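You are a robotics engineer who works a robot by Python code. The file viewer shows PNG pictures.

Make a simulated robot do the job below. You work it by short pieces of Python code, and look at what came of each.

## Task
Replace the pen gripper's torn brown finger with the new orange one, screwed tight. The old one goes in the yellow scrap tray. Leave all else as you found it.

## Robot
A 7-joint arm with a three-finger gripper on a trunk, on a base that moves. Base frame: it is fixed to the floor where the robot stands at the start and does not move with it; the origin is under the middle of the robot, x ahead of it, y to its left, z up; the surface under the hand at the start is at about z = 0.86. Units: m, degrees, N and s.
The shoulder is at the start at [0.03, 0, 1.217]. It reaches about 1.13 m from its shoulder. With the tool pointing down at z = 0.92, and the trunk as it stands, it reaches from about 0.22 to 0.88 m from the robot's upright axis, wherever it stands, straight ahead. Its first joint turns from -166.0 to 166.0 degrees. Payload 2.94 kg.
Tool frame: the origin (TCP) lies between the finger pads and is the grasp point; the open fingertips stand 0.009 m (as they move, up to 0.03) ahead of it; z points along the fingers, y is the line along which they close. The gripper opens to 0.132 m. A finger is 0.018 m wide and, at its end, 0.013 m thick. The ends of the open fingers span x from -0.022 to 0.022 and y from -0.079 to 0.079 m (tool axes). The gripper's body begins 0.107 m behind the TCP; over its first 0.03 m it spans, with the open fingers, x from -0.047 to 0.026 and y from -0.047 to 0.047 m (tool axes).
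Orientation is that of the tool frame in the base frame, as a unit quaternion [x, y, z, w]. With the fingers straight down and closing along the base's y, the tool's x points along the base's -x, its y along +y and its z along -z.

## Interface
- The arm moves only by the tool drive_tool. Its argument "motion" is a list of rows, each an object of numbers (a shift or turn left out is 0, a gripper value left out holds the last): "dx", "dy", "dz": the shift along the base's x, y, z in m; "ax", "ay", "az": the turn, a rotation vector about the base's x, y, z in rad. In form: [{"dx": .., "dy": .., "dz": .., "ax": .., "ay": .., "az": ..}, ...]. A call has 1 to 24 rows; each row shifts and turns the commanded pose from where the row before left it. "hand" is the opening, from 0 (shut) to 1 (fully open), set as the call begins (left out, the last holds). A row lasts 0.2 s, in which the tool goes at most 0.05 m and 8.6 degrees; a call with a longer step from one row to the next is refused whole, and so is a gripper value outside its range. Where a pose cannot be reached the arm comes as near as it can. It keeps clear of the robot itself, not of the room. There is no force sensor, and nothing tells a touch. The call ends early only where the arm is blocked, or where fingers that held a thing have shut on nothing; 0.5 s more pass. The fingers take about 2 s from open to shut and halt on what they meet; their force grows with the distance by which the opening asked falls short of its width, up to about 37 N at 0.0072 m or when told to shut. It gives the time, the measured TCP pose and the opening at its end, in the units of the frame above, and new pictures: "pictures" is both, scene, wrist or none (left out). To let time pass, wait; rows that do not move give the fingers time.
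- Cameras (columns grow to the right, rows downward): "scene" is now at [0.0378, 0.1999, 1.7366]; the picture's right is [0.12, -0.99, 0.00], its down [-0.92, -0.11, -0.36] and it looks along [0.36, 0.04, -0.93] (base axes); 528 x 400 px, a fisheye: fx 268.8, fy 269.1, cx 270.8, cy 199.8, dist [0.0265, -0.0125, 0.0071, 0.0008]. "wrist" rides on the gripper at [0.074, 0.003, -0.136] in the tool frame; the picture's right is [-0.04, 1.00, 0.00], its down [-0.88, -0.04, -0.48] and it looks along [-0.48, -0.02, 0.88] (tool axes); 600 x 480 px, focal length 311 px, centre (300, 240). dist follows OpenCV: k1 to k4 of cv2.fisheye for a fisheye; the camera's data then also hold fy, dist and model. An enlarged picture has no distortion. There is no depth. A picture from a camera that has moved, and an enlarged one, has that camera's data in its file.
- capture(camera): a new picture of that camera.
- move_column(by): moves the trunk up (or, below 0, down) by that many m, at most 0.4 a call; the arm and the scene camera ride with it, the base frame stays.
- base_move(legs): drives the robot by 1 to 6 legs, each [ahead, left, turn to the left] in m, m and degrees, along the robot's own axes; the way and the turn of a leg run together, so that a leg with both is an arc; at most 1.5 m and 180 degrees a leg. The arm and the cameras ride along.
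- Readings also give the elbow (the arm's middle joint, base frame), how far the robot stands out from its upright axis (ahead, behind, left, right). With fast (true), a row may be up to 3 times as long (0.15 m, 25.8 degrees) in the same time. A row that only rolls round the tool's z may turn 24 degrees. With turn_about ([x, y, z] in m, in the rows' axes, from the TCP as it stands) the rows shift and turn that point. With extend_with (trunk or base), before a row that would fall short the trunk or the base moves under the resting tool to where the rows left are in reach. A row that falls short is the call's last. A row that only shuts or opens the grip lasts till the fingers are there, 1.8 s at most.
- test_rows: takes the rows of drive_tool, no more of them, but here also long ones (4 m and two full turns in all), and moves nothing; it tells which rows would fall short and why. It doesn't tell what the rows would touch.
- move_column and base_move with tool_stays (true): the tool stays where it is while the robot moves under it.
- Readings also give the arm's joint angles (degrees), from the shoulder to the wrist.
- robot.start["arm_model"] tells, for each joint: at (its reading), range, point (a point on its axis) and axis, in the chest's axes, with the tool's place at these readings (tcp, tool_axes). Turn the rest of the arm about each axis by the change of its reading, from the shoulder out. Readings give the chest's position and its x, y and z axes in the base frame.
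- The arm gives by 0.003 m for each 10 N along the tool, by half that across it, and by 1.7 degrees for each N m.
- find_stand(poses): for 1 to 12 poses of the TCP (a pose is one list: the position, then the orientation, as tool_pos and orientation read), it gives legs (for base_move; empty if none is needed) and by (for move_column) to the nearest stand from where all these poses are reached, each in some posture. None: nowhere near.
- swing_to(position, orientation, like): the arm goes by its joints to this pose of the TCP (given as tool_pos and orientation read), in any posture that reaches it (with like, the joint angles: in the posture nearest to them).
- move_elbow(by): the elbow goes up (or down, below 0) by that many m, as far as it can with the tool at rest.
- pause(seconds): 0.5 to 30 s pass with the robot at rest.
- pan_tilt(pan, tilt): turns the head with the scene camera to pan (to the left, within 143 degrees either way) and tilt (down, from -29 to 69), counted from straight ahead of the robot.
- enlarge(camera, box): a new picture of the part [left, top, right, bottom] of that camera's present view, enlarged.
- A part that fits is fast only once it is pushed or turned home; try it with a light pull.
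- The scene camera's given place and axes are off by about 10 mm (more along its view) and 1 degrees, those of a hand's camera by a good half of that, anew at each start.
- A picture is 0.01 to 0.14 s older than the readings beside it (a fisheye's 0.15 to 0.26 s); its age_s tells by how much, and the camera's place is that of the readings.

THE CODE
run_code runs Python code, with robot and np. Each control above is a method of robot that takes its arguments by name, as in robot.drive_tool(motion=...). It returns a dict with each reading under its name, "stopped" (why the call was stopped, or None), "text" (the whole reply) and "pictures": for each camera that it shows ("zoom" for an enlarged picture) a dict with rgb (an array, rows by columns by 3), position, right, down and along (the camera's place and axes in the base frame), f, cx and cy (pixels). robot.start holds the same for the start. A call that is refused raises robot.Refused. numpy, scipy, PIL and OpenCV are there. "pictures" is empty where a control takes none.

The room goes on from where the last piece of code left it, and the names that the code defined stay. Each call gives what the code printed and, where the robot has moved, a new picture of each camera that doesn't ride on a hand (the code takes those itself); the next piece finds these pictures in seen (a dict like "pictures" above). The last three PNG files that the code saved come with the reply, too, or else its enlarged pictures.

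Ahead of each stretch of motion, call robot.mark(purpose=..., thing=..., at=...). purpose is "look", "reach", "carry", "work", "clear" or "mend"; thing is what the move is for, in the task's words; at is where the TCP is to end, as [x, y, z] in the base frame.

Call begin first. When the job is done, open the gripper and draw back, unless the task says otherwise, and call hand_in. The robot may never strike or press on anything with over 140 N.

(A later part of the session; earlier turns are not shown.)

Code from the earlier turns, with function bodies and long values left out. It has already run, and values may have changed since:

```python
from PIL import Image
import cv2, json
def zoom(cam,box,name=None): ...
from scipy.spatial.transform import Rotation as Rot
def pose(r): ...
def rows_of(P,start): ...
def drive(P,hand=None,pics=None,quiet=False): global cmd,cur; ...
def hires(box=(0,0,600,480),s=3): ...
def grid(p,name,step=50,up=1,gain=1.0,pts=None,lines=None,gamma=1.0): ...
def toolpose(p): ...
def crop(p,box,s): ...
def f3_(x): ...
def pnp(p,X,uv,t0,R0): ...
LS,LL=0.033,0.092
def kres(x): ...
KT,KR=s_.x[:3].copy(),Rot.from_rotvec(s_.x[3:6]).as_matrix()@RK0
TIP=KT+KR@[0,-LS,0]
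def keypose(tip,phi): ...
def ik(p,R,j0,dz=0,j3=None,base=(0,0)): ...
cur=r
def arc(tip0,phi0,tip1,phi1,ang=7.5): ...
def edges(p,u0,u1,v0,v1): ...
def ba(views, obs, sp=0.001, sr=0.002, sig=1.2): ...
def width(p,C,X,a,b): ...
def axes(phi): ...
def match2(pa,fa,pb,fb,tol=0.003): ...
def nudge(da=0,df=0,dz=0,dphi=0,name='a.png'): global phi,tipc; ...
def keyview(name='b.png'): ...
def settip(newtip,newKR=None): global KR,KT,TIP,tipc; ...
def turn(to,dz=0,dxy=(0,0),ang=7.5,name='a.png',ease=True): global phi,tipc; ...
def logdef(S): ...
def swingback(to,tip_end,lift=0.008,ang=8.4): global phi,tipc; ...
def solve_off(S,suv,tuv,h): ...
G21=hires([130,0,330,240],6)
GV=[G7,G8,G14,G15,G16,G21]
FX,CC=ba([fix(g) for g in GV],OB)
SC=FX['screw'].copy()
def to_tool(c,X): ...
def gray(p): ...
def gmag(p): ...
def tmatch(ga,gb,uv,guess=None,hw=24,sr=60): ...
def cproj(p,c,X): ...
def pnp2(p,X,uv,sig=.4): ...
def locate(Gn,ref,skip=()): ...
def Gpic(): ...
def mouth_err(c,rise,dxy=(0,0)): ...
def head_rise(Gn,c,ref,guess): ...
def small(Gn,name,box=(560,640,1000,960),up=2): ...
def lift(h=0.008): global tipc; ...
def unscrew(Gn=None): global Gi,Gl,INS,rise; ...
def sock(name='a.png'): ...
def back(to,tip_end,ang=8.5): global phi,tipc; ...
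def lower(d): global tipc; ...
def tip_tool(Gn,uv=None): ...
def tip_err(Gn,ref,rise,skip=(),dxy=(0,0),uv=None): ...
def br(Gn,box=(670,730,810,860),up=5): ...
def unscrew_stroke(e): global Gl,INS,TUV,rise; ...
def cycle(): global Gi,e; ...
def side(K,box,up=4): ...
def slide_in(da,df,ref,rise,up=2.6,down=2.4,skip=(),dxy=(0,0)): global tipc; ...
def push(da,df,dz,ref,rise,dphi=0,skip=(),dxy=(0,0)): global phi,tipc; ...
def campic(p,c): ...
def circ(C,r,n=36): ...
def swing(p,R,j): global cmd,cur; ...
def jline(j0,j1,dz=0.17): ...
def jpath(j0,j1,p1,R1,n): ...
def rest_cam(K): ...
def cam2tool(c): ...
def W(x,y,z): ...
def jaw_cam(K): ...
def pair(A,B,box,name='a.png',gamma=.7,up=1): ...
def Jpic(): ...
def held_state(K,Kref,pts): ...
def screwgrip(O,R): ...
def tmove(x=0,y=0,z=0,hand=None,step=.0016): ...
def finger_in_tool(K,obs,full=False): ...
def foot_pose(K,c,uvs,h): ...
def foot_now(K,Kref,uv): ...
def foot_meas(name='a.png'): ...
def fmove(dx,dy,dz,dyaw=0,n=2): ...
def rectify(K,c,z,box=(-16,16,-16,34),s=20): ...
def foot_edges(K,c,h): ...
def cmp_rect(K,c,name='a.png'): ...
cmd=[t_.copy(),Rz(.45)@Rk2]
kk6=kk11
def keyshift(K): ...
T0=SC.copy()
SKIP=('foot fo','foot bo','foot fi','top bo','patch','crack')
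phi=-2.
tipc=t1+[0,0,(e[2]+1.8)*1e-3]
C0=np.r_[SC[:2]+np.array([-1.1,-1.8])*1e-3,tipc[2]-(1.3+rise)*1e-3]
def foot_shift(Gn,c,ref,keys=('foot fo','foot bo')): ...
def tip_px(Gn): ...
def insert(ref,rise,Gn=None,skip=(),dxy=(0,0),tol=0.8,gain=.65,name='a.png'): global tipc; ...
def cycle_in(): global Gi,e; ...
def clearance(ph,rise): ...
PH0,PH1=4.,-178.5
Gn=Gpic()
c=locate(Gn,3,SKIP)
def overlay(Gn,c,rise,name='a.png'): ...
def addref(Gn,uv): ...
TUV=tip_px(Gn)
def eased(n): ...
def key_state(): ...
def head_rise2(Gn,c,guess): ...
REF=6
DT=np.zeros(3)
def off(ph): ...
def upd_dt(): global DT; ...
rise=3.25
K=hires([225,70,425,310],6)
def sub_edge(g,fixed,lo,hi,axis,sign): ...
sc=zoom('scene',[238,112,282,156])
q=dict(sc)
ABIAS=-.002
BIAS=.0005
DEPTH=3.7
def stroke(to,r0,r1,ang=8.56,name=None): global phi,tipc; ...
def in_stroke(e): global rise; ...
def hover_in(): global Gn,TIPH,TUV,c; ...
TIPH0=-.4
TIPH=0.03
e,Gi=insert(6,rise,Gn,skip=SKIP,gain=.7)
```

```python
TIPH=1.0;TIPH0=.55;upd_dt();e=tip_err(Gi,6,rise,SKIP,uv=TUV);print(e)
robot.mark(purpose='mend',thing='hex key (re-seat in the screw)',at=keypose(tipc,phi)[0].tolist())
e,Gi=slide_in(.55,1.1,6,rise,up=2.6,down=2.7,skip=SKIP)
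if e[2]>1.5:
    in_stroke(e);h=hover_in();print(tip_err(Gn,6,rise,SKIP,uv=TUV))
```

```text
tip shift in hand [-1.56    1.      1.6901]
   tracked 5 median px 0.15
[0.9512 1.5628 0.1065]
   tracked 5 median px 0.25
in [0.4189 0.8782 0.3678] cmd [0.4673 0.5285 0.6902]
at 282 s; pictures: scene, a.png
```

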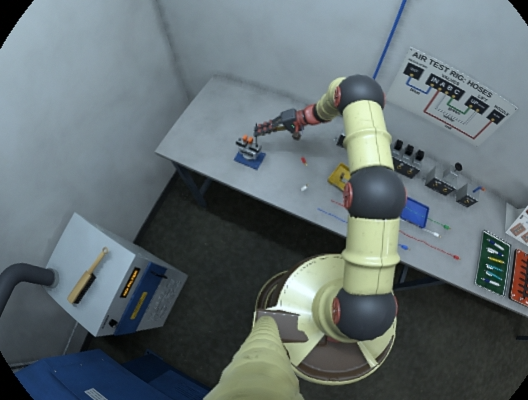

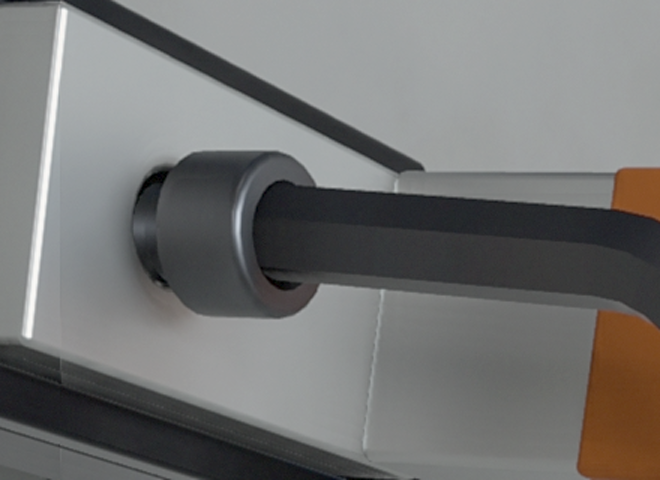

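```python
e,Gi=push(.3,0,0,6,rise,dphi=2.0,skip=SKIP)
if e[2]>1.5:
    PH1=-180.;in_stroke(e);h=hover_in();print(tip_err(Gn,6,rise,SKIP,uv=TUV))
```

```text
tracked 4 median px 0.11
in [ 0.2147 -0.1624  2.0256] cmd [0.7666 0.5495 0.6902]
phi -180.0 actual-T0 [-1.4941 -0.9295 -1.9442] defl a,f,z [ 0.6681 -0.2801 -1.2648] rot a,f,z [-0.1016  0.0617  0.1714]
   key shift px: 5 [ -0.4 -18.5] end None bend [ -2.7 -12. ]
Traceback (most recent call last):
  File "code115", line 4, in <module>
    PH1=-180.;in_stroke(e);h=hover_in();print(tip_err(Gn,6,rise,SKIP,uv=TUV))
                             ~~~~~~~~^^
  File "code113", line 19, in hover_in
    x,z,r_=key_state();TIPH=-.25*(z+r_)+TIPH0
           ~~~~~~~~~^^
  File "code108", line 3, in key_state
    d=keyshift(hires([225,70,425,310],6));b=-np.array([d[2][1],d[0][1],d[1][1]]);x,z,r_=np.linalg.solve([[12.3,2.06,2.06],[9.4,4.2,0],[7.5,5.4,-5.4]],b);print('   key x,z,r',round(x,2),round(z,2),round(r_,2));return x,z,r_
                                                                       ~~~~^^^
TypeError: 'NoneType' object is not subscriptable
at 296 s; pictures: scene, a.png
```

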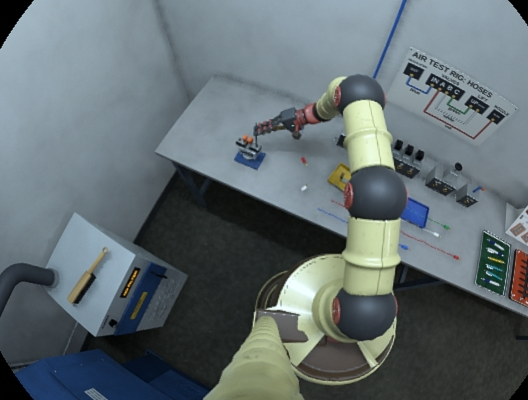

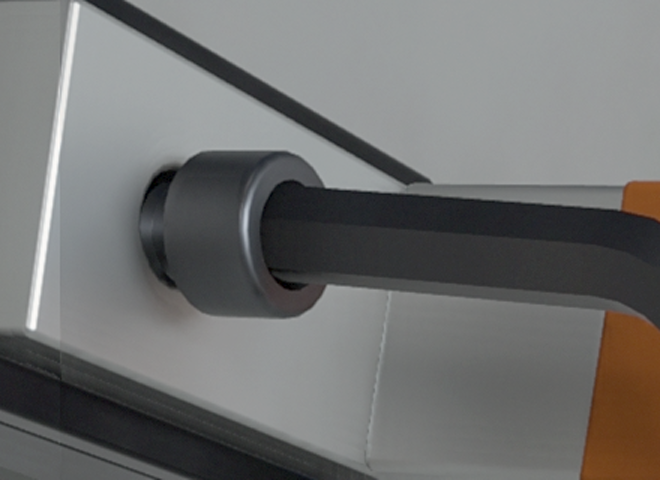

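```python
KG=[np.array([0,-18.]),np.array([-3,-42.]),np.array([-2,-12.])]
def keyshift(K):
    ga,gb=gray(kk6),gray(K);U=[np.array(u,float) for u in[(487,899),(517,1290),(440,416)]];u5,s5=tmatch(ga,gb,U[0],U[0]+KG[0],hw=12,sr=12)
    ue,se=tmatch(gmag(kk6),gmag(K),U[1],U[1]+KG[1],hw=24,sr=40);ub,sb=tmatch(gmag(kk6),gmag(K),U[2],U[2]+KG[2],hw=50,sr=25)
    d=[None if u is None else (u-u0).round(1) for u,u0 in zip((u5,ue,ub),U)];print('   key shift px: 5',d[0],'end',d[1],'bend',d[2])
    for i in range(3):
        if d[i] is not None: KG[i]=d[i]
    return list(KG)
def hover_meas():
    global Gn,c,TUV,TIPH
    x,z,r_=key_state();TIPH=-.25*(z+r_)+TIPH0
    Gn=Gpic();c=locate(Gn,REF,SKIP);u=tip_px(Gn)
    if np.linalg.norm(u-TUV)<12: TUV=u
    h=head_rise2(Gn,c,rise);print('RISE',h,'expected',round(rise,2),'tip',u,'TIPH',round(TIPH,2));q=crop(campic(Gn,c),(560,700,860,900),2);grid(q,'c.png',gamma=.5,lines=[circ(SC+[0,0,rise*1e-3],.00325)]);upd_dt();print(tip_err(Gn,REF,rise,SKIP,uv=TUV));return h
def hover_in():
    back(PH0,C0+off(PH0)+[0,0,rise*1e-3+.008]);lower(2.0);return hover_meas()
h=hover_meas();print(cur['finger_gap']);K=keyview('a.png')
```

```text
key shift px: 5 [ -0.4 -18.5] end [ -3.1 -39.9] bend [ -2.7 -12. ]
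   key x,z,r 1.53 0.99 -4.28
   tracked 5 median px 0.2
RISE (np.float64(2.3), np.float64(-0.18), 0.82) expected 2.25 tip [738.5    788.9111] TIPH 1.37
   tip shift in hand [-2.1239  1.3738  2.231 ]
   tracked 5 median px 0.2
[ 1.2447  1.0687 -4.1498]
0.0051
at 296 s; pictures: c.png, a.png
```

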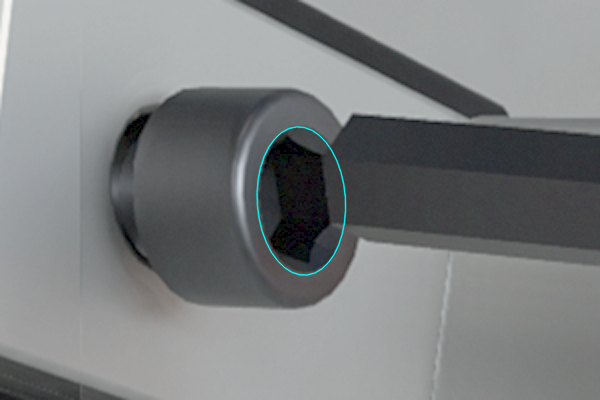

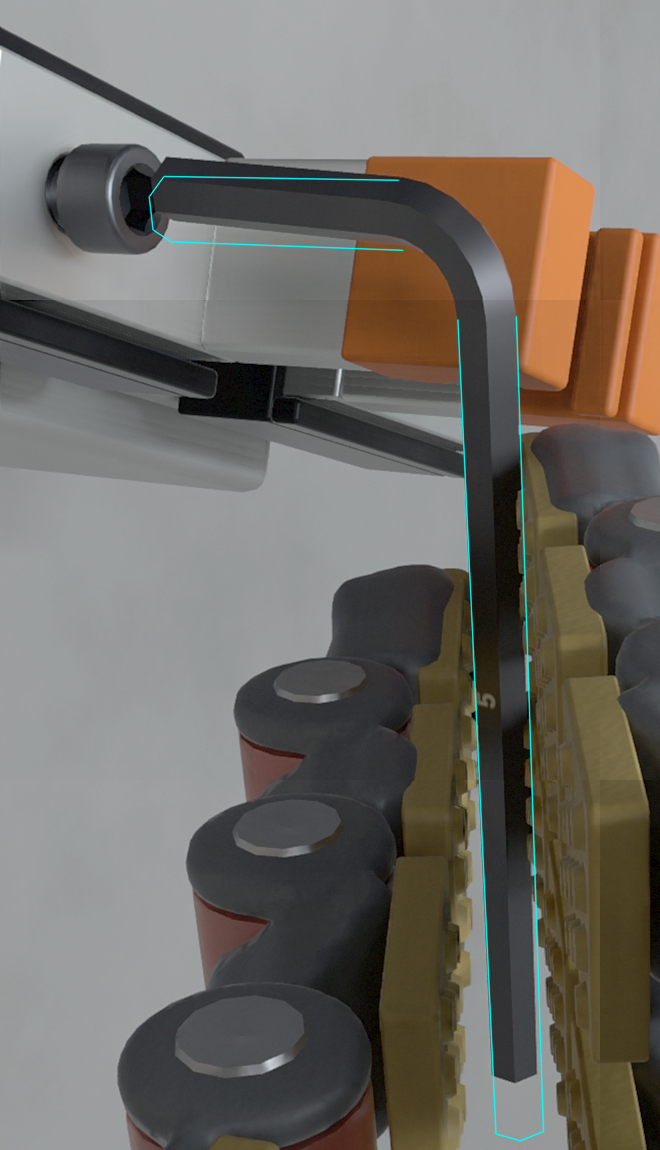

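```python
KRB=KR.copy();ABIAS=-.001
def retilt(frac=.9):
    global KR,TIP,TIPH,TIPH0,tipc,DT,DT0,KT
    x,z,r_=key_state();th=np.arcsin(-r_/46)*frac;up=Rot.from_rotvec([0,th,0]).as_matrix()@KRB[:,1]
    tt=tip_tool(G21,TUV)
    KR=Rot.align_vectors([up],[KRB[:,1]])[0].as_matrix()@KRB
    TIP=tt+KR@np.array([-.13,0,.91])*1e-3;KT=TIP-KR@[0,-LS,0];TIPH0-=TIPH;TIPH=0.;tipc=cmd[0]+cmd[1]@TIP;upd_dt()
def seat(ref=6):
    global e,Gi
    e,Gi=insert(ref,rise,Gn,skip=SKIP,gain=.65)
    return e[2]>1.5
def insert(ref,rise,Gn=None,skip=(),dxy=(0,0),tol=0.8,gain=.65,name='a.png'):
    global tipc
    for it in range(4):
        e=tip_err(Gn or Gpic(),ref,rise,skip,dxy,TUV);Gn=None;print('to go',e,'cmd',(tipc-T0)*1e3);assert abs(e[:2]).max()<5 and -10<e[2]<1.0
        a_,f_=axes(phi);t1=tipc+(a_*e[0]+f_*e[1])*1e-3*gain
        if np.hypot(e[0],e[1])<tol and e[2]>-3.2: break
        tipc=t1+[0,0,(e[2]+1.4)*1e-3*.7];drive([keypose(tipc,phi)]*2,quiet=True)
    else: raise RuntimeError('not centred')
    t2=t1+[0,0,(e[2]-2.4)*1e-3]
    tipc=t2;drive([keypose(t1+(t2-t1)*k,phi) for k in(.2,.55,1)],quiet=True)
    Gi=Gpic();e=tip_err(Gi,ref,rise,skip,dxy,TUV);print('in',e,'cmd',(tipc-T0)*1e3);small(Gi,name,up=1.5);return e,Gi
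retilt()
if seat():
    in_stroke(e);h=hover_in()
```

```text
key shift px: 5 [ -0.4 -18.5] end [ -3.1 -39.9] bend [ -2.7 -11.9]
   key x,z,r 1.51 1.02 -4.27
   tip shift in hand [0. 0. 0.]
   tracked 5 median px 0.2
to go [ 1.4108  1.0758 -4.0945] cmd [-1.395  -1.8983  6.4664]
   tracked 5 median px 0.18
to go [ 0.6762 -0.2829 -2.6528] cmd [-0.529  -1.1368  4.5803]
   tracked 5 median px 0.09
in [0.2522 0.2519 2.9918] cmd [-0.0778 -1.2896 -0.4725]
phi -180.0 actual-T0 [-1.0477  2.1317 -1.9679] defl a,f,z [ 2.0987 -1.6392 -0.522 ] rot a,f,z [ 0.097  -0.0033  0.3895]
   key shift px: 5 [ -1.3 -22.9] end [ -3.2 -52.8] bend [ -5.5 -15.1]
   key x,z,r 2.15 0.64 -6.15
   tracked 5 median px 0.12
RISE (np.float64(1.95), np.float64(0.01), 0.74) expected 1.75 tip [745.5    780.6889] TIPH 0.55
   tip shift in hand [-0.6895  0.5548 -0.4057]
   tracked 5 median px 0.12
[ 0.3552 -0.0865 -2.0943]
at 310 s; pictures: scene, a.png, c.png
```

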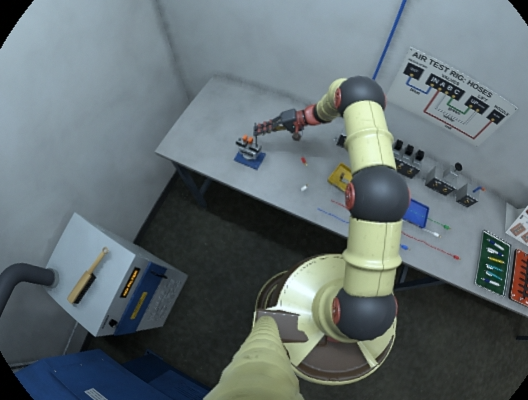

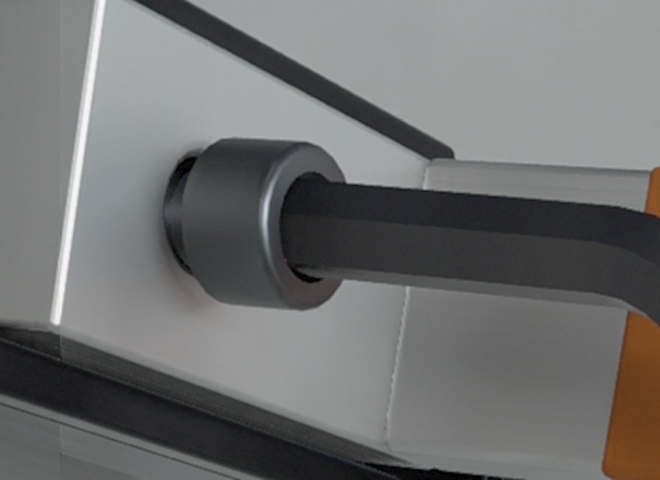

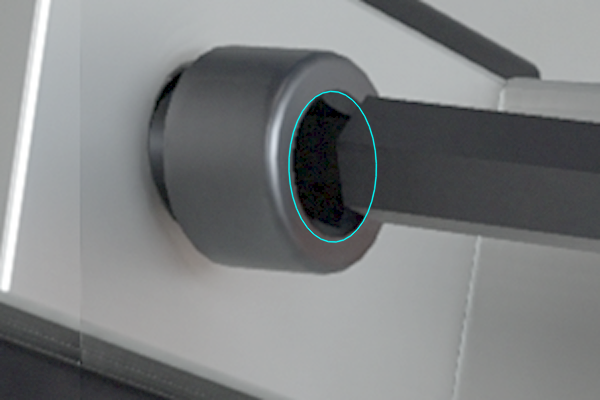

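```python
rise=1.8;retilt();print([(ph,clearance(ph,rise)) for ph in(6,4,0,-3)],cur['joint angles'])
print(robot.test_rows(motion=rows_of([keypose(SC,f_) for f_ in(-40,-80,-120,-160,-180,-184,-188)],cmd))['text'])
```

```text
key shift px: 5 [ -1.3 -22.9] end [ -3.2 -52.8] bend [ -5.6 -15.1]
   key x,z,r 2.15 0.64 -6.15
   tip shift in hand [ 0. -0.  0.]
[(6, 2.8), (4, 3.6), (0, 5.1), (-3, 6.2)] [-5.8, 60.3, 19.1, 70.0, -105.3, -65.4, 122.1]
every row is in reach
at 310 s; pictures: scene, 1074_zoom.png, 1075_zoom.png, 1076_zoom.png
```

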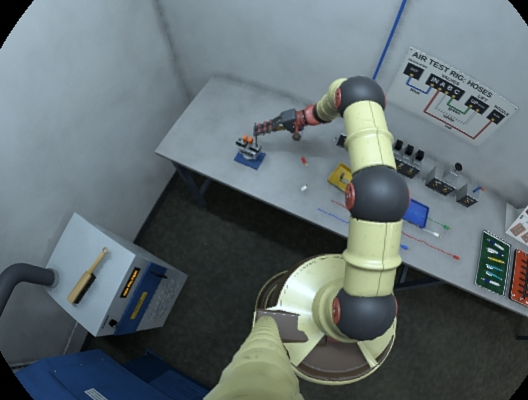

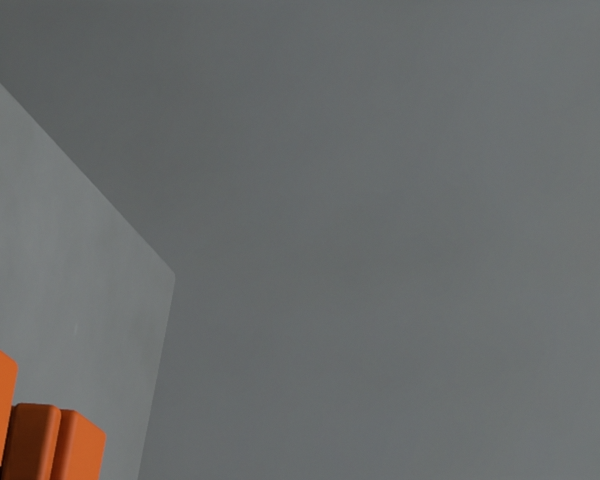

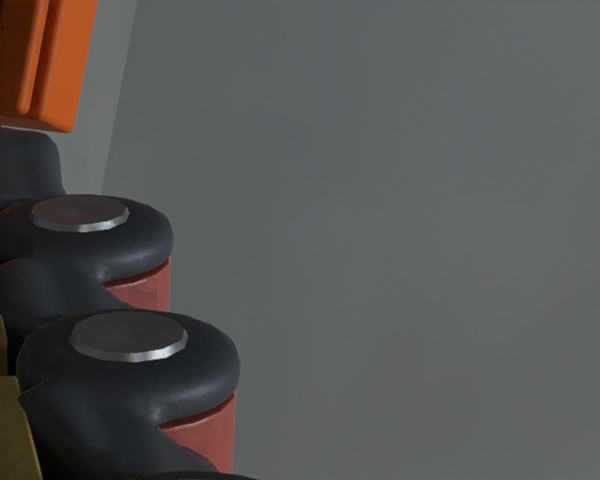

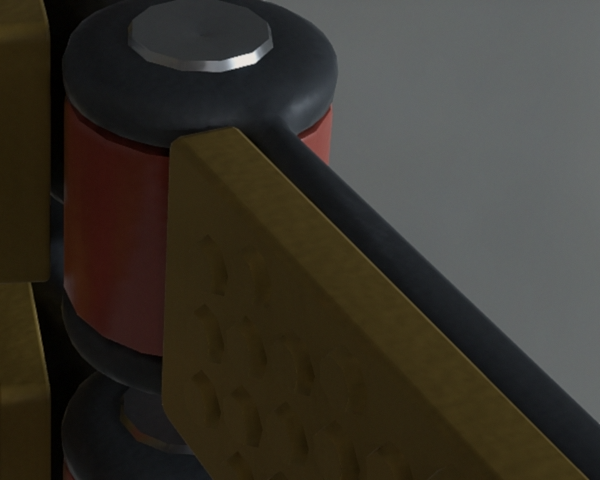

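```python
ABIAS=-.0025
if seat():
    in_stroke(e);h=hover_in()
```

```text
tracked 5 median px 0.12
to go [ 0.3915 -0.0831 -2.035 ] cmd [-1.2694 -0.9509  4.878 ]
   tracked 5 median px 0.09
in [ 0.7503 -0.0846 -0.1875] cmd [-1.0118 -0.987   0.443 ]
at 311 s; pictures: scene, a.png
```

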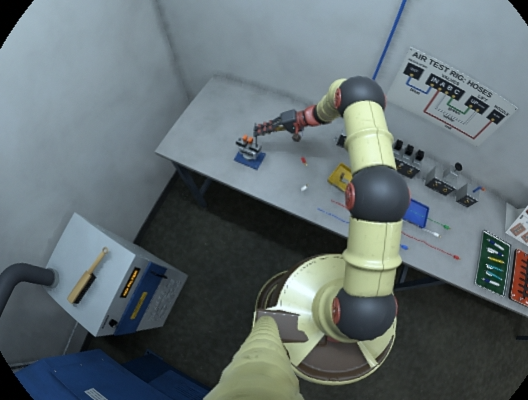

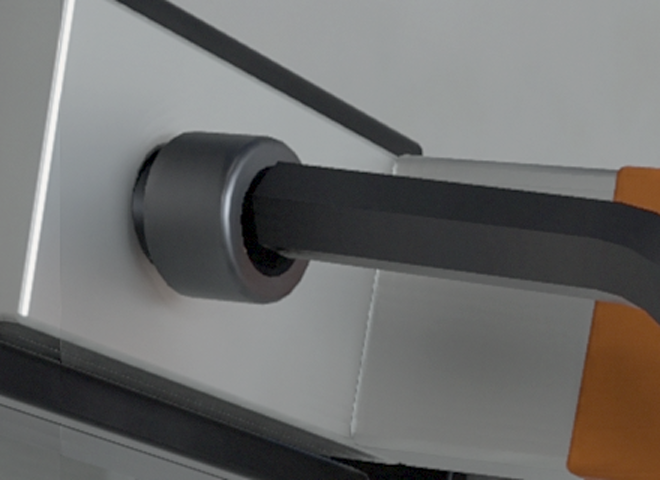

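```python
robot.mark(purpose='mend',thing='hex key (re-seat in the screw)',at=keypose(tipc,phi)[0].tolist())
e,Gi=slide_in(.8,-.3,6,rise,up=2.4,down=2.4,skip=SKIP)
if e[2]>1.5:
    in_stroke(e);h=hover_in()
```

```text
tracked 5 median px 0.09
in [0.2628 0.9107 0.6262] cmd [-0.1928 -1.2305  0.443 ]
at 312 s; pictures: scene, a.png
```

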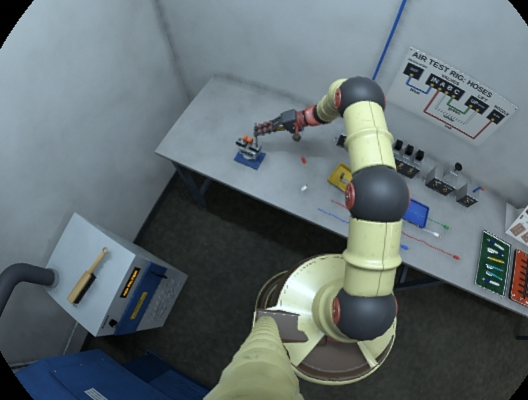

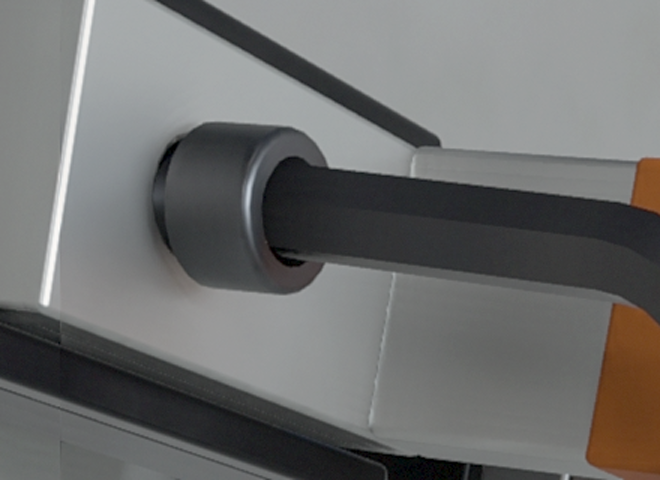

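```python
e,Gi=push(.2,.2,-.4,6,rise,dphi=1.7,skip=SKIP)
if e[2]>1.5:
    in_stroke(e);h=hover_in()
```

```text
tracked 4 median px 0.06
in [0.0738 0.3341 2.6512] cmd [-0.0072 -1.017   0.043 ]
phi -180.0 actual-T0 [-0.402   1.8979 -2.2415] defl a,f,z [ 1.667  -1.2892 -0.9668] rot a,f,z [ 0.2602 -0.225   0.0212]
   key shift px: 5 [ -1.5 -26.1] end [ -3.4 -63. ] bend [ -6.4 -14.9]
   key x,z,r 2.24 1.19 -7.36
   tracked 5 median px 0.11
RISE (np.float64(1.17), np.float64(0.07), 0.77) expected 1.3 tip [744.5    775.4667] TIPH 0.16
   tip shift in hand [-0.5018  0.163   0.3165]
   tracked 5 median px 0.11
[-0.2751  0.6451 -3.1219]
at 325 s; pictures: scene, a.png, c.png
```

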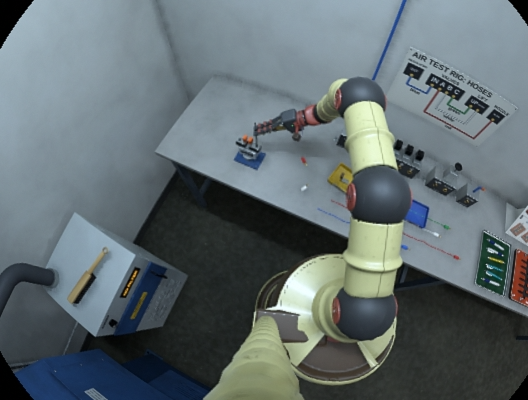

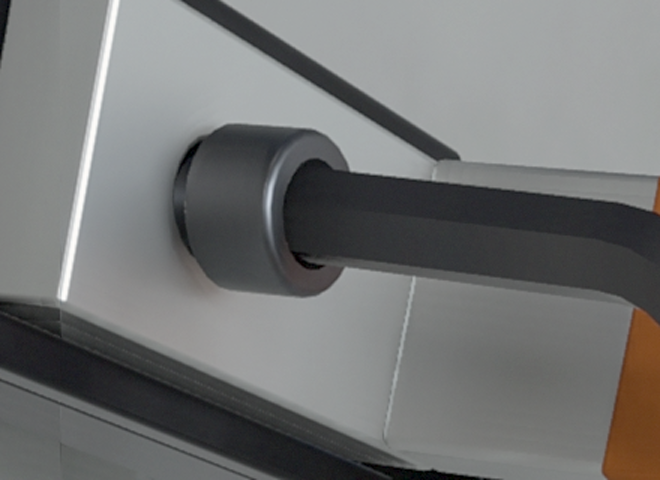

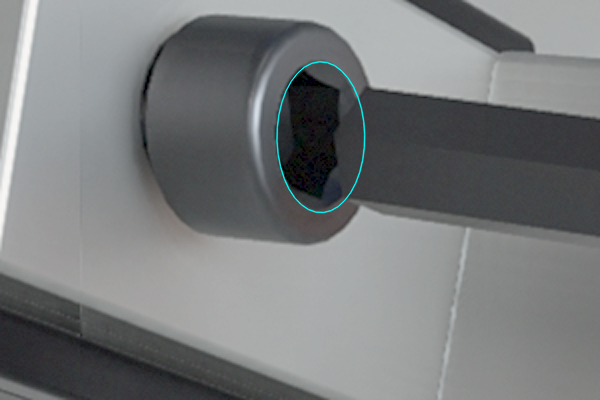

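```python
def insert(ref,rise,Gn=None,skip=(),dxy=(0,0),tol=0.8,gain=.65,name='a.png',twist=1.7):
    global tipc,phi
    for it in range(4):
        e=tip_err(Gn or Gpic(),ref,rise,skip,dxy,TUV)+[.2,0,0];Gn=None;print('to go',e,'cmd',(tipc-T0)*1e3);assert abs(e[:2]).max()<5 and -10<e[2]<1.0
        a_,f_=axes(phi);t1=tipc+(a_*e[0]+f_*e[1])*1e-3*gain
        if np.hypot(e[0],e[1])<tol and e[2]>-3.3: break
        tipc=t1+[0,0,(e[2]+1.4)*1e-3*.7];drive([keypose(tipc,phi)]*2,quiet=True)
    else: raise RuntimeError('not centred')
    t2=t1+[0,0,(e[2]-2.4)*1e-3];m=t1+[0,0,e[2]*1e-3]
    drive([keypose(t,phi+k*twist) for t,k in[((t1+m)/2,0),(m,0),(m*.6+t2*.4,.3),(t2,1)]],quiet=True);tipc=t2;phi+=twist
    Gi=Gpic();e=tip_err(Gi,ref,rise,skip,dxy,TUV);print('in',e,'cmd',(tipc-T0)*1e3);small(Gi,name,up=1.5);return e,Gi
rise=1.21;retilt();print(clearance(5.7,rise))
if seat():
    in_stroke(e);h=hover_in()
```

```text
key shift px: 5 [ -1.5 -26.1] end [ -3.4 -63. ] bend [ -6.4 -14.9]
   key x,z,r 2.24 1.19 -7.36
   tip shift in hand [ 0.  0. -0.]
2.7
   tracked 5 median px 0.11
to go [-0.0382  0.6501 -3.2139] cmd [-0.8178 -1.542   4.6562]
   tracked 4 median px 0.07
in [0.263  0.0819 2.9257] cmd [-0.872  -1.1222 -0.9577]
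phi -180.0 actual-T0 [-0.4595  1.5214 -3.2894] defl a,f,z [ 1.507  -0.8851 -1.2885] rot a,f,z [ 0.1472 -0.0793  0.198 ]
   key shift px: 5 [ -1.6 -29.1] end [ -3.8 -73.4] bend [ -7.9 -15.1]
   key x,z,r 2.45 1.44 -8.74
   tracked 5 median px 0.17
RISE (np.float64(0.69), np.float64(0.11), 0.72) expected 0.71 tip [742.5    772.8556] TIPH 0.28
   tip shift in hand [-0.3288  0.2834  0.6561]
   tracked 5 median px 0.17
[ 0.9554  0.3343 -2.0642]
at 339 s; pictures: scene, a.png, c.png
```

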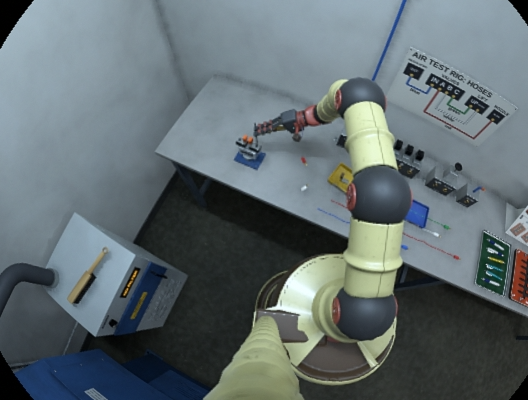

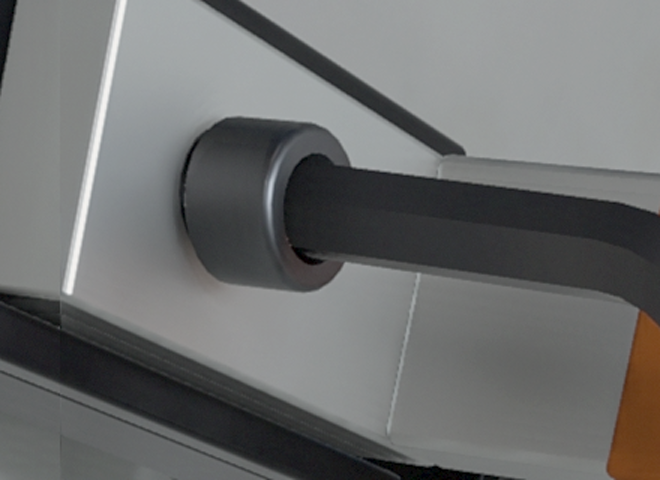

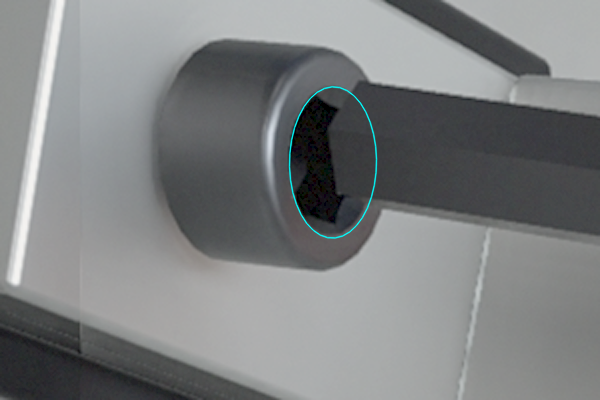

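```python
retilt();print(clearance(5.7,rise))
if seat():
    in_stroke(e);h=hover_in()
```

```text
key shift px: 5 [ -1.6 -29.1] end [ -3.8 -73.4] bend [ -7.9 -15.1]
   key x,z,r 2.45 1.44 -8.74
   tip shift in hand [0. 0. 0.]
2.2
   tracked 5 median px 0.17
to go [ 1.1824  0.3382 -2.0508] cmd [-0.8391 -1.8411  4.0512]
   tracked 5 median px 0.1
to go [ 0.0307  0.57   -2.6281] cmd [-0.0877 -1.5682  3.5956]
   tracked 4 median px 0.06
in [0.0636 0.4788 2.956 ] cmd [-0.0937 -1.1972 -1.4325]
phi -180.0 actual-T0 [ 0.1722  1.5701 -3.2444] defl a,f,z [ 1.0561 -0.9471 -0.799 ] rot a,f,z [0.0743 0.0256 0.6928]
   key shift px: 5 [ -1.9 -32.6] end [ -3.4 -86. ] bend [ -9.8 -14.2]
   key x,z,r 2.53 2.1 -10.31
   tracked 5 median px 0.14
RISE (np.float64(0.22), np.float64(0.21), 0.73) expected 0.21 tip [743.5    786.1333] TIPH 0.23
   tip shift in hand [-0.0595  0.2282  0.3072]
   tracked 5 median px 0.14
[ 0.2957  0.8326 -2.4962]
at 354 s; pictures: scene, a.png, c.png
```

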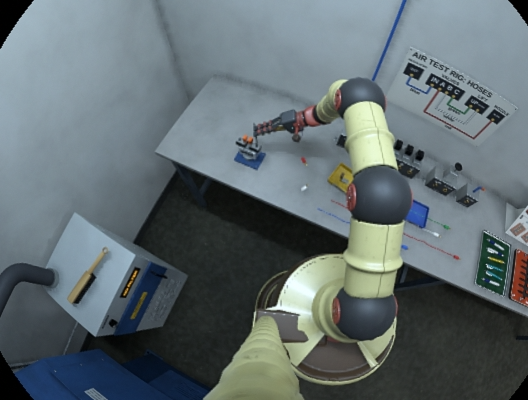

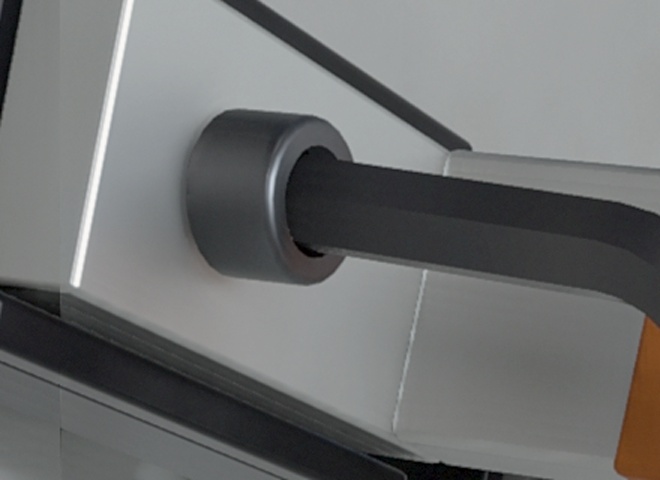

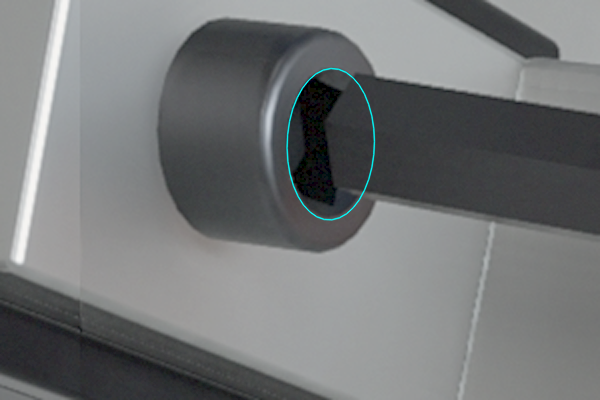

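```python
print(TUV);TUV=np.array([742.5,769.5]);retilt();print(clearance(5.7,rise))
phi=3.0
def torque_state(S=None):
    Z=zoom('wrist',[262,236,362,316]);u0=np.array([517,1290.]);off_=np.array([(262-225)*6,(236-70)*6])
    u,s=tmatch(gmag(kk6),gmag(Z),u0,u0+KG[1]-off_,hw=24,sr=50)
    if u is not None: KG[1]=u+off_-u0
    t,R=toolpose(Z);t2,R2=pose(cur);e=(t+t2)/2-cmd[0];w=np.degrees(Rot.from_matrix(R@cmd[1].T).as_rotvec()+Rot.from_matrix(R2@cmd[1].T).as_rotvec())/2;a_,f_=axes(phi)
    print('t',cur['time'],'phi',round(phi,1),'end',KG[1].round(1),'defl a,f,z',(np.array([e@a_,e@f_,e[2]])*1e3).round(1),'rot a,f,z',np.round([w@a_,w@f_,w[2]],2),'gap',cur['finger_gap']);return w[2],KG[1][1]
def turn_to(to,ang=6,dz=0):
    global tipc,phi,rise
    n=int(np.ceil(abs(to-phi)/ang));P=[];r1=max(rise-abs(to-phi)/360,-.05);C0[2]+=dz*1e-3
    for k in np.linspace(0,1,n+1)[1:]:
        ph=phi+(to-phi)*k;t=C0+off(ph)-.001*axes(ph)[0]+[0,0,(rise+(r1-rise)*k)*1e-3];P.append(keypose(t,ph))
    drive(P,quiet=True);tipc,phi,rise=t,to,r1;return torque_state()
if seat():
    torque_state();C0[2]=tipc[2]-off(phi)[2]-(np.clip(4.3-e[2],0,1.6)+rise)*1e-3;C0[:2]+=.4*(tipc-C0-off(phi))[:2]
    robot.mark(purpose='work',thing='screw of the new finger (tighten)',at=keypose(SC,-90)[0].tolist())
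    turn_to(-45);S=sock('b.png')
```

```text
[742.5    772.8556]
   key shift px: 5 [ -1.9 -32.6] end [ -3.5 -86. ] bend [ -9.8 -14.2]
   key x,z,r 2.53 2.1 -10.31
   tip shift in hand [ 0. -0. -0.]
1.9
   tracked 5 median px 0.14
to go [ 0.817   0.8161 -2.4852] cmd [-0.699  -1.4847  3.5522]
   tracked 5 median px 0.06
to go [-0.3577 -0.0488 -1.8998] cmd [-0.1965 -0.9272  2.7926]
   tracked 5 median px 0.13
in [-0.0113  0.236   2.9262] cmd [-0.427  -0.971  -1.5071]
t 356.1 phi 4.7 end [ -4.4 -85.9] defl a,f,z [ 0.3  0.3 -1. ] rot a,f,z [-0.25  0.54  1.01] gap 0.0053
t 358.2 phi -45 end [ -5.7 -87.1] defl a,f,z [0.3 0.3 0.3] rot a,f,z [0.19 0.12 0.5 ] gap 0.0053
at 358 s; pictures: scene, a.png, b.png
```

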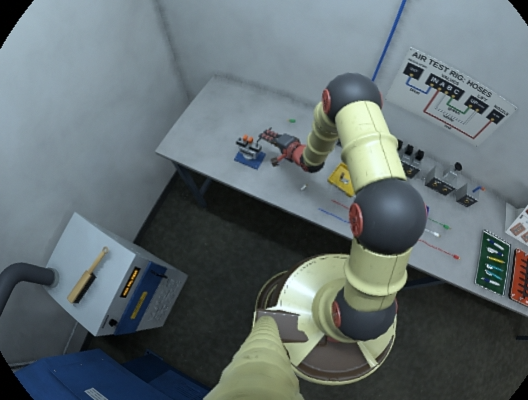

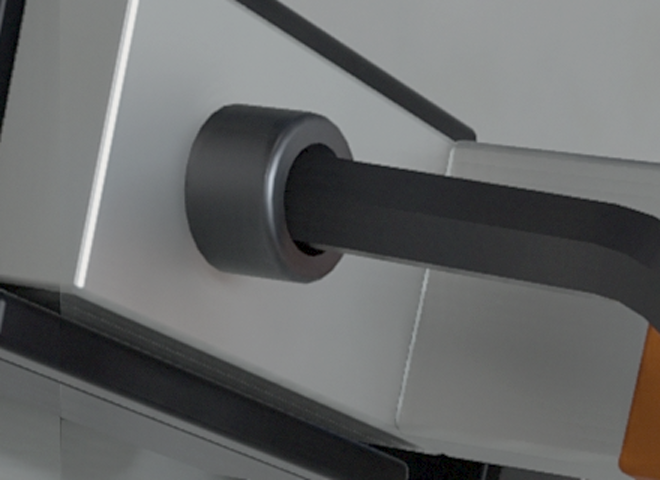

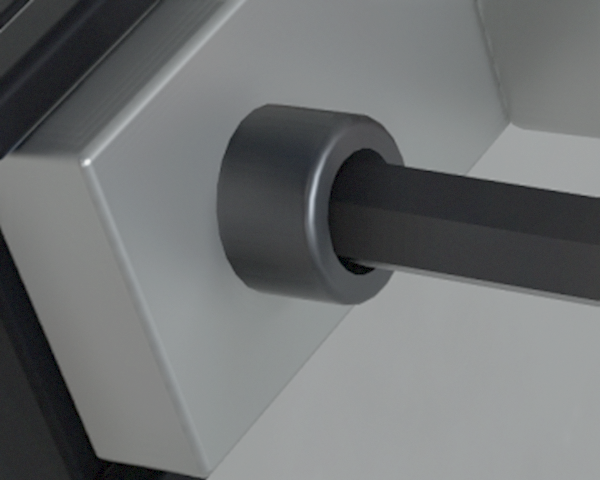

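```python
last=KG[1][1]
for to in(-58,-68,-76,-84,-92,-100,-108):
    w,en=turn_to(to,ang=5)
    if w>1.35 or last-en>5: break
    last=en
S=sock('b.png')
```

```text
t 359.1 phi -58 end [ -5.7 -87.3] defl a,f,z [-0.3 -0.2  0.3] rot a,f,z [0.04 0.32 0.42] gap 0.0053
t 360.1 phi -68 end [ -5.5 -87.4] defl a,f,z [ 1.3 -0.2  0.5] rot a,f,z [-0.18  0.39  0.53] gap 0.0053
t 361.1 phi -76 end [ -5.5 -87.8] defl a,f,z [ 0.7 -0.4  0.8] rot a,f,z [-0.26  0.3   0.55] gap 0.0053
t 362.1 phi -84 end [ -5.7 -87.9] defl a,f,z [ 0.3 -0.4 -0. ] rot a,f,z [-0.1   0.47  0.72] gap 0.0053
t 362.9 phi -92 end [ -6.1 -89. ] defl a,f,z [1.3 0.1 0.1] rot a,f,z [0.11 0.15 0.53] gap 0.0053
t 363.8 phi -100 end [ -5.1 -90.3] defl a,f,z [0.3 0.9 0.5] rot a,f,z [-0.22  0.38  0.89] gap 0.0053
t 364.7 phi -108 end [ -4.2 -93. ] defl a,f,z [ 0.3  0.6 -0.8] rot a,f,z [-0.07  0.19  0.81] gap 0.0053
at 365 s; pictures: scene, b.png
```

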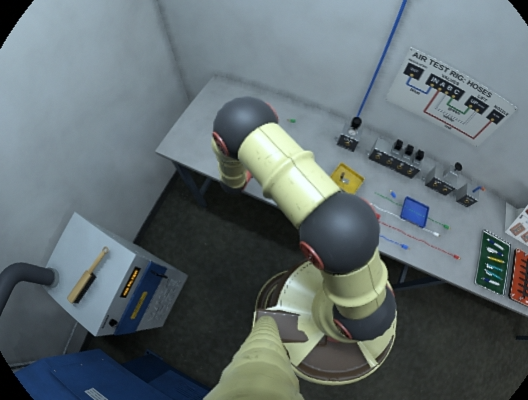

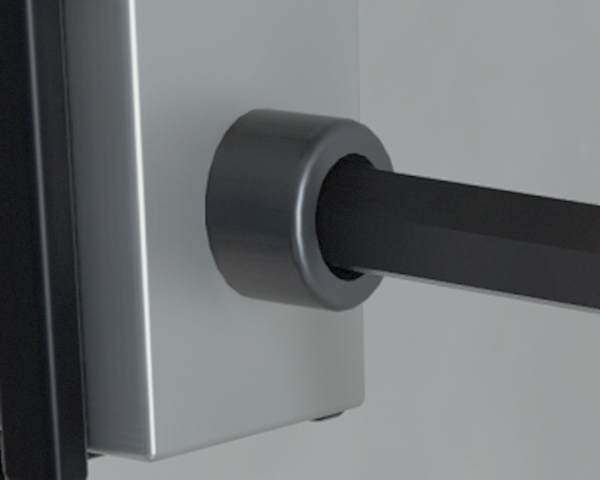

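```python
import inspect
print(phi, tipc, cur['joint angles'])
print(key_state())
sock('s.png')
```

```text
-108 [0.6346 0.3164 0.9806] [-44.6, 40.7, 39.7, 88.8, 68.0, -57.2, 73.8]
   key shift px: 5 [ -1.  -32.1] end [ -4.2 -93. ] bend [-8.7 -9. ]
   key x,z,r 2.19 2.75 -11.44
(np.float64(2.186676642706357), np.float64(2.7488665615619614), np.float64(-11.436304768012542))
at 365 s; pictures: s.png
```

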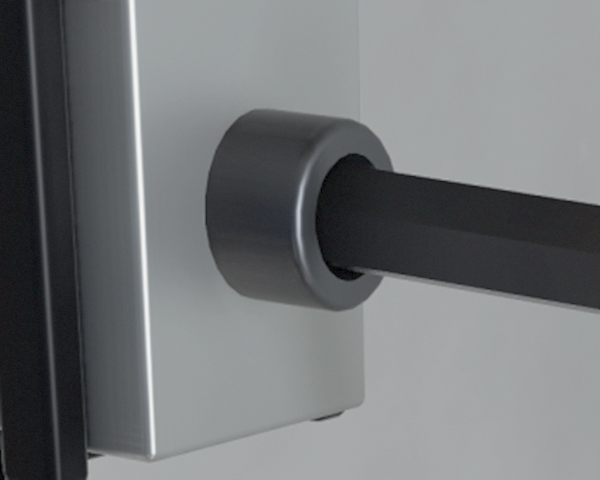

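```python
robot.mark(purpose='work',thing='screw of the new orange finger',at=[float(x) for x in keypose(tipc,-125)[0]])
print(turn_to(-116,ang=5))
print(key_state())
sock('s.png')
Z=zoom('wrist',[150,60,450,330],'w.png')
```

```text
t 365.6 phi -116 end [ -2.8 -96.1] defl a,f,z [1.6 1.2 0.5] rot a,f,z [-0.11 -0.19  0.73] gap 0.0053
(np.float64(0.7341694236927413), np.float64(-96.12507629394531))
   key shift px: 5 [ -0.9 -31.8] end [ -2.8 -96.1] bend [-10.  -6.]
   key x,z,r 1.93 3.25 -11.86
(np.float64(1.930265701128539), np.float64(3.2513100974742226), np.float64(-11.864061613921324))
at 366 s; pictures: scene, s.png, w.png
```

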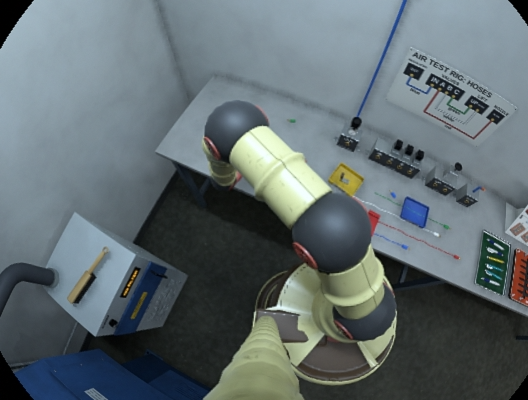

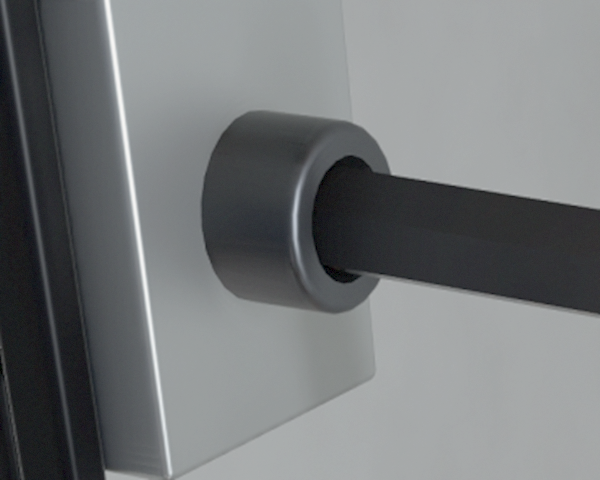

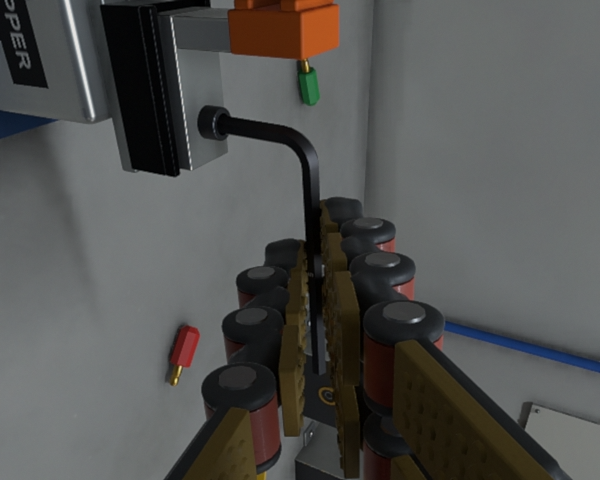

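```python
last=KG[1][1]
for to in (-124,-132,-140):
    w,e=turn_to(to,ang=5)
    if w>1.25 or last-e>9: break
    last=e
print(key_state())
sock('s.png')
Z=zoom('wrist',[150,60,450,330],'w.png')
```

```text
t 366.4 phi -124 end [ -2.1 -97.7] defl a,f,z [ 0.7  1.5 -0.3] rot a,f,z [-0.08 -0.29  0.89] gap 0.0053
t 367.2 phi -132 end [  -1.2 -100. ] defl a,f,z [ 1.6  2.2 -0.4] rot a,f,z [ 0.31 -0.14  0.71] gap 0.0053
t 368.0 phi -140 end [   0.9 -105.2] defl a,f,z [ 0.4  2.4 -0.9] rot a,f,z [ 0.19 -0.19  0.89] gap 0.0055
   key shift px: 5 [ -0.4 -31.2] end [   1.  -105.2] bend [-14.5   0.3]
   key x,z,r 1.55 3.95 -13.37
(np.float64(1.5531803080102256), np.float64(3.952405977310447), np.float64(-13.37188063193461))
at 368 s; pictures: scene, s.png, w.png
```

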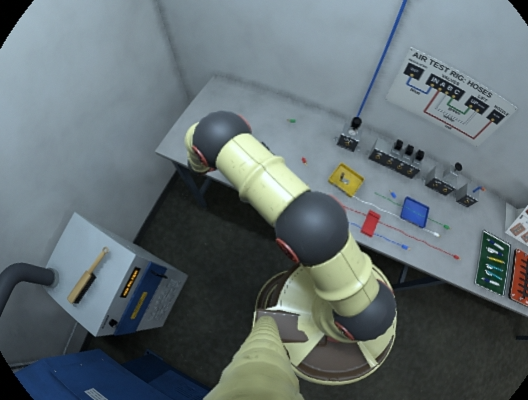

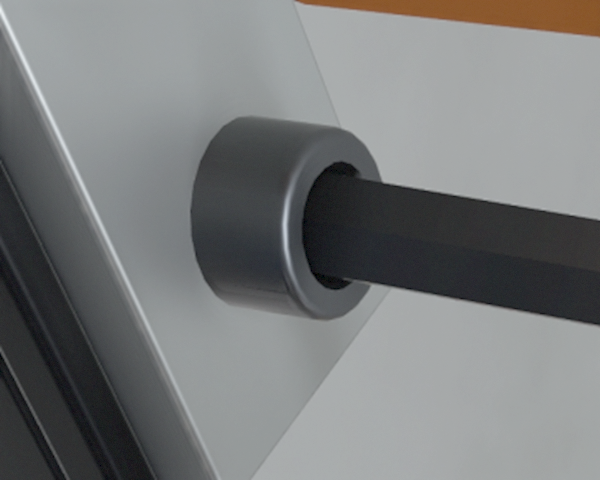

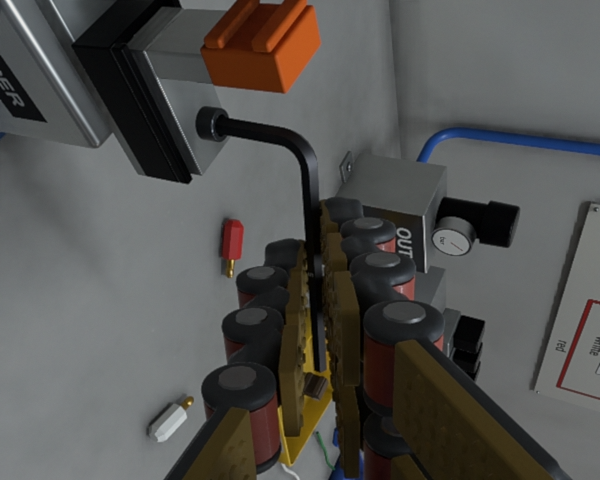

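```python
Gn=Gpic()
c=locate(Gn,1,SKIP)
def headcrop(G_,c_,n=170,up=3):
    u=cproj(G_,c_,SC-[0,0,.003]);x0,y0=int(u[0])-n,int(u[1])-n
    im=G_['rgb'][y0:y0+2*n,x0:x0+2*n].astype(float)/255
    im=(im**.6*255).astype(np.uint8);im=cv2.resize(im,None,fx=up,fy=up,interpolation=cv2.INTER_CUBIC)
    for dz in (0,-.006):
        for a in np.linspace(0,2*np.pi,48):
            q=(cproj(G_,c_,SC+[.005*np.cos(a),.005*np.sin(a),dz])-[x0,y0]+.5)*up
            cv2.circle(im,(int(q[0]),int(q[1])),1,(255,0,0),-1)
    return im
from PIL import Image
Image.fromarray(np.hstack([headcrop(GV[1],CC[1],130),headcrop(Gn,c,130)])).save('h.png')
print(to_tool(c,SC), TIP)
Image.fromarray(np.hstack([cv2.resize(GV[1]['rgb'],None,fx=.5,fy=.5,interpolation=cv2.INTER_AREA)])).save('g1.png')
Image.fromarray(cv2.resize(Gn['rgb'],None,fx=.5,fy=.5,interpolation=cv2.INTER_AREA)).save('gn.png')
```

```text
tracked 7 median px 0.3
[ 0.0458 -0.0257  0.0282] [ 0.0466 -0.0277  0.0317]
at 368 s; pictures: h.png, g1.png, gn.png
```

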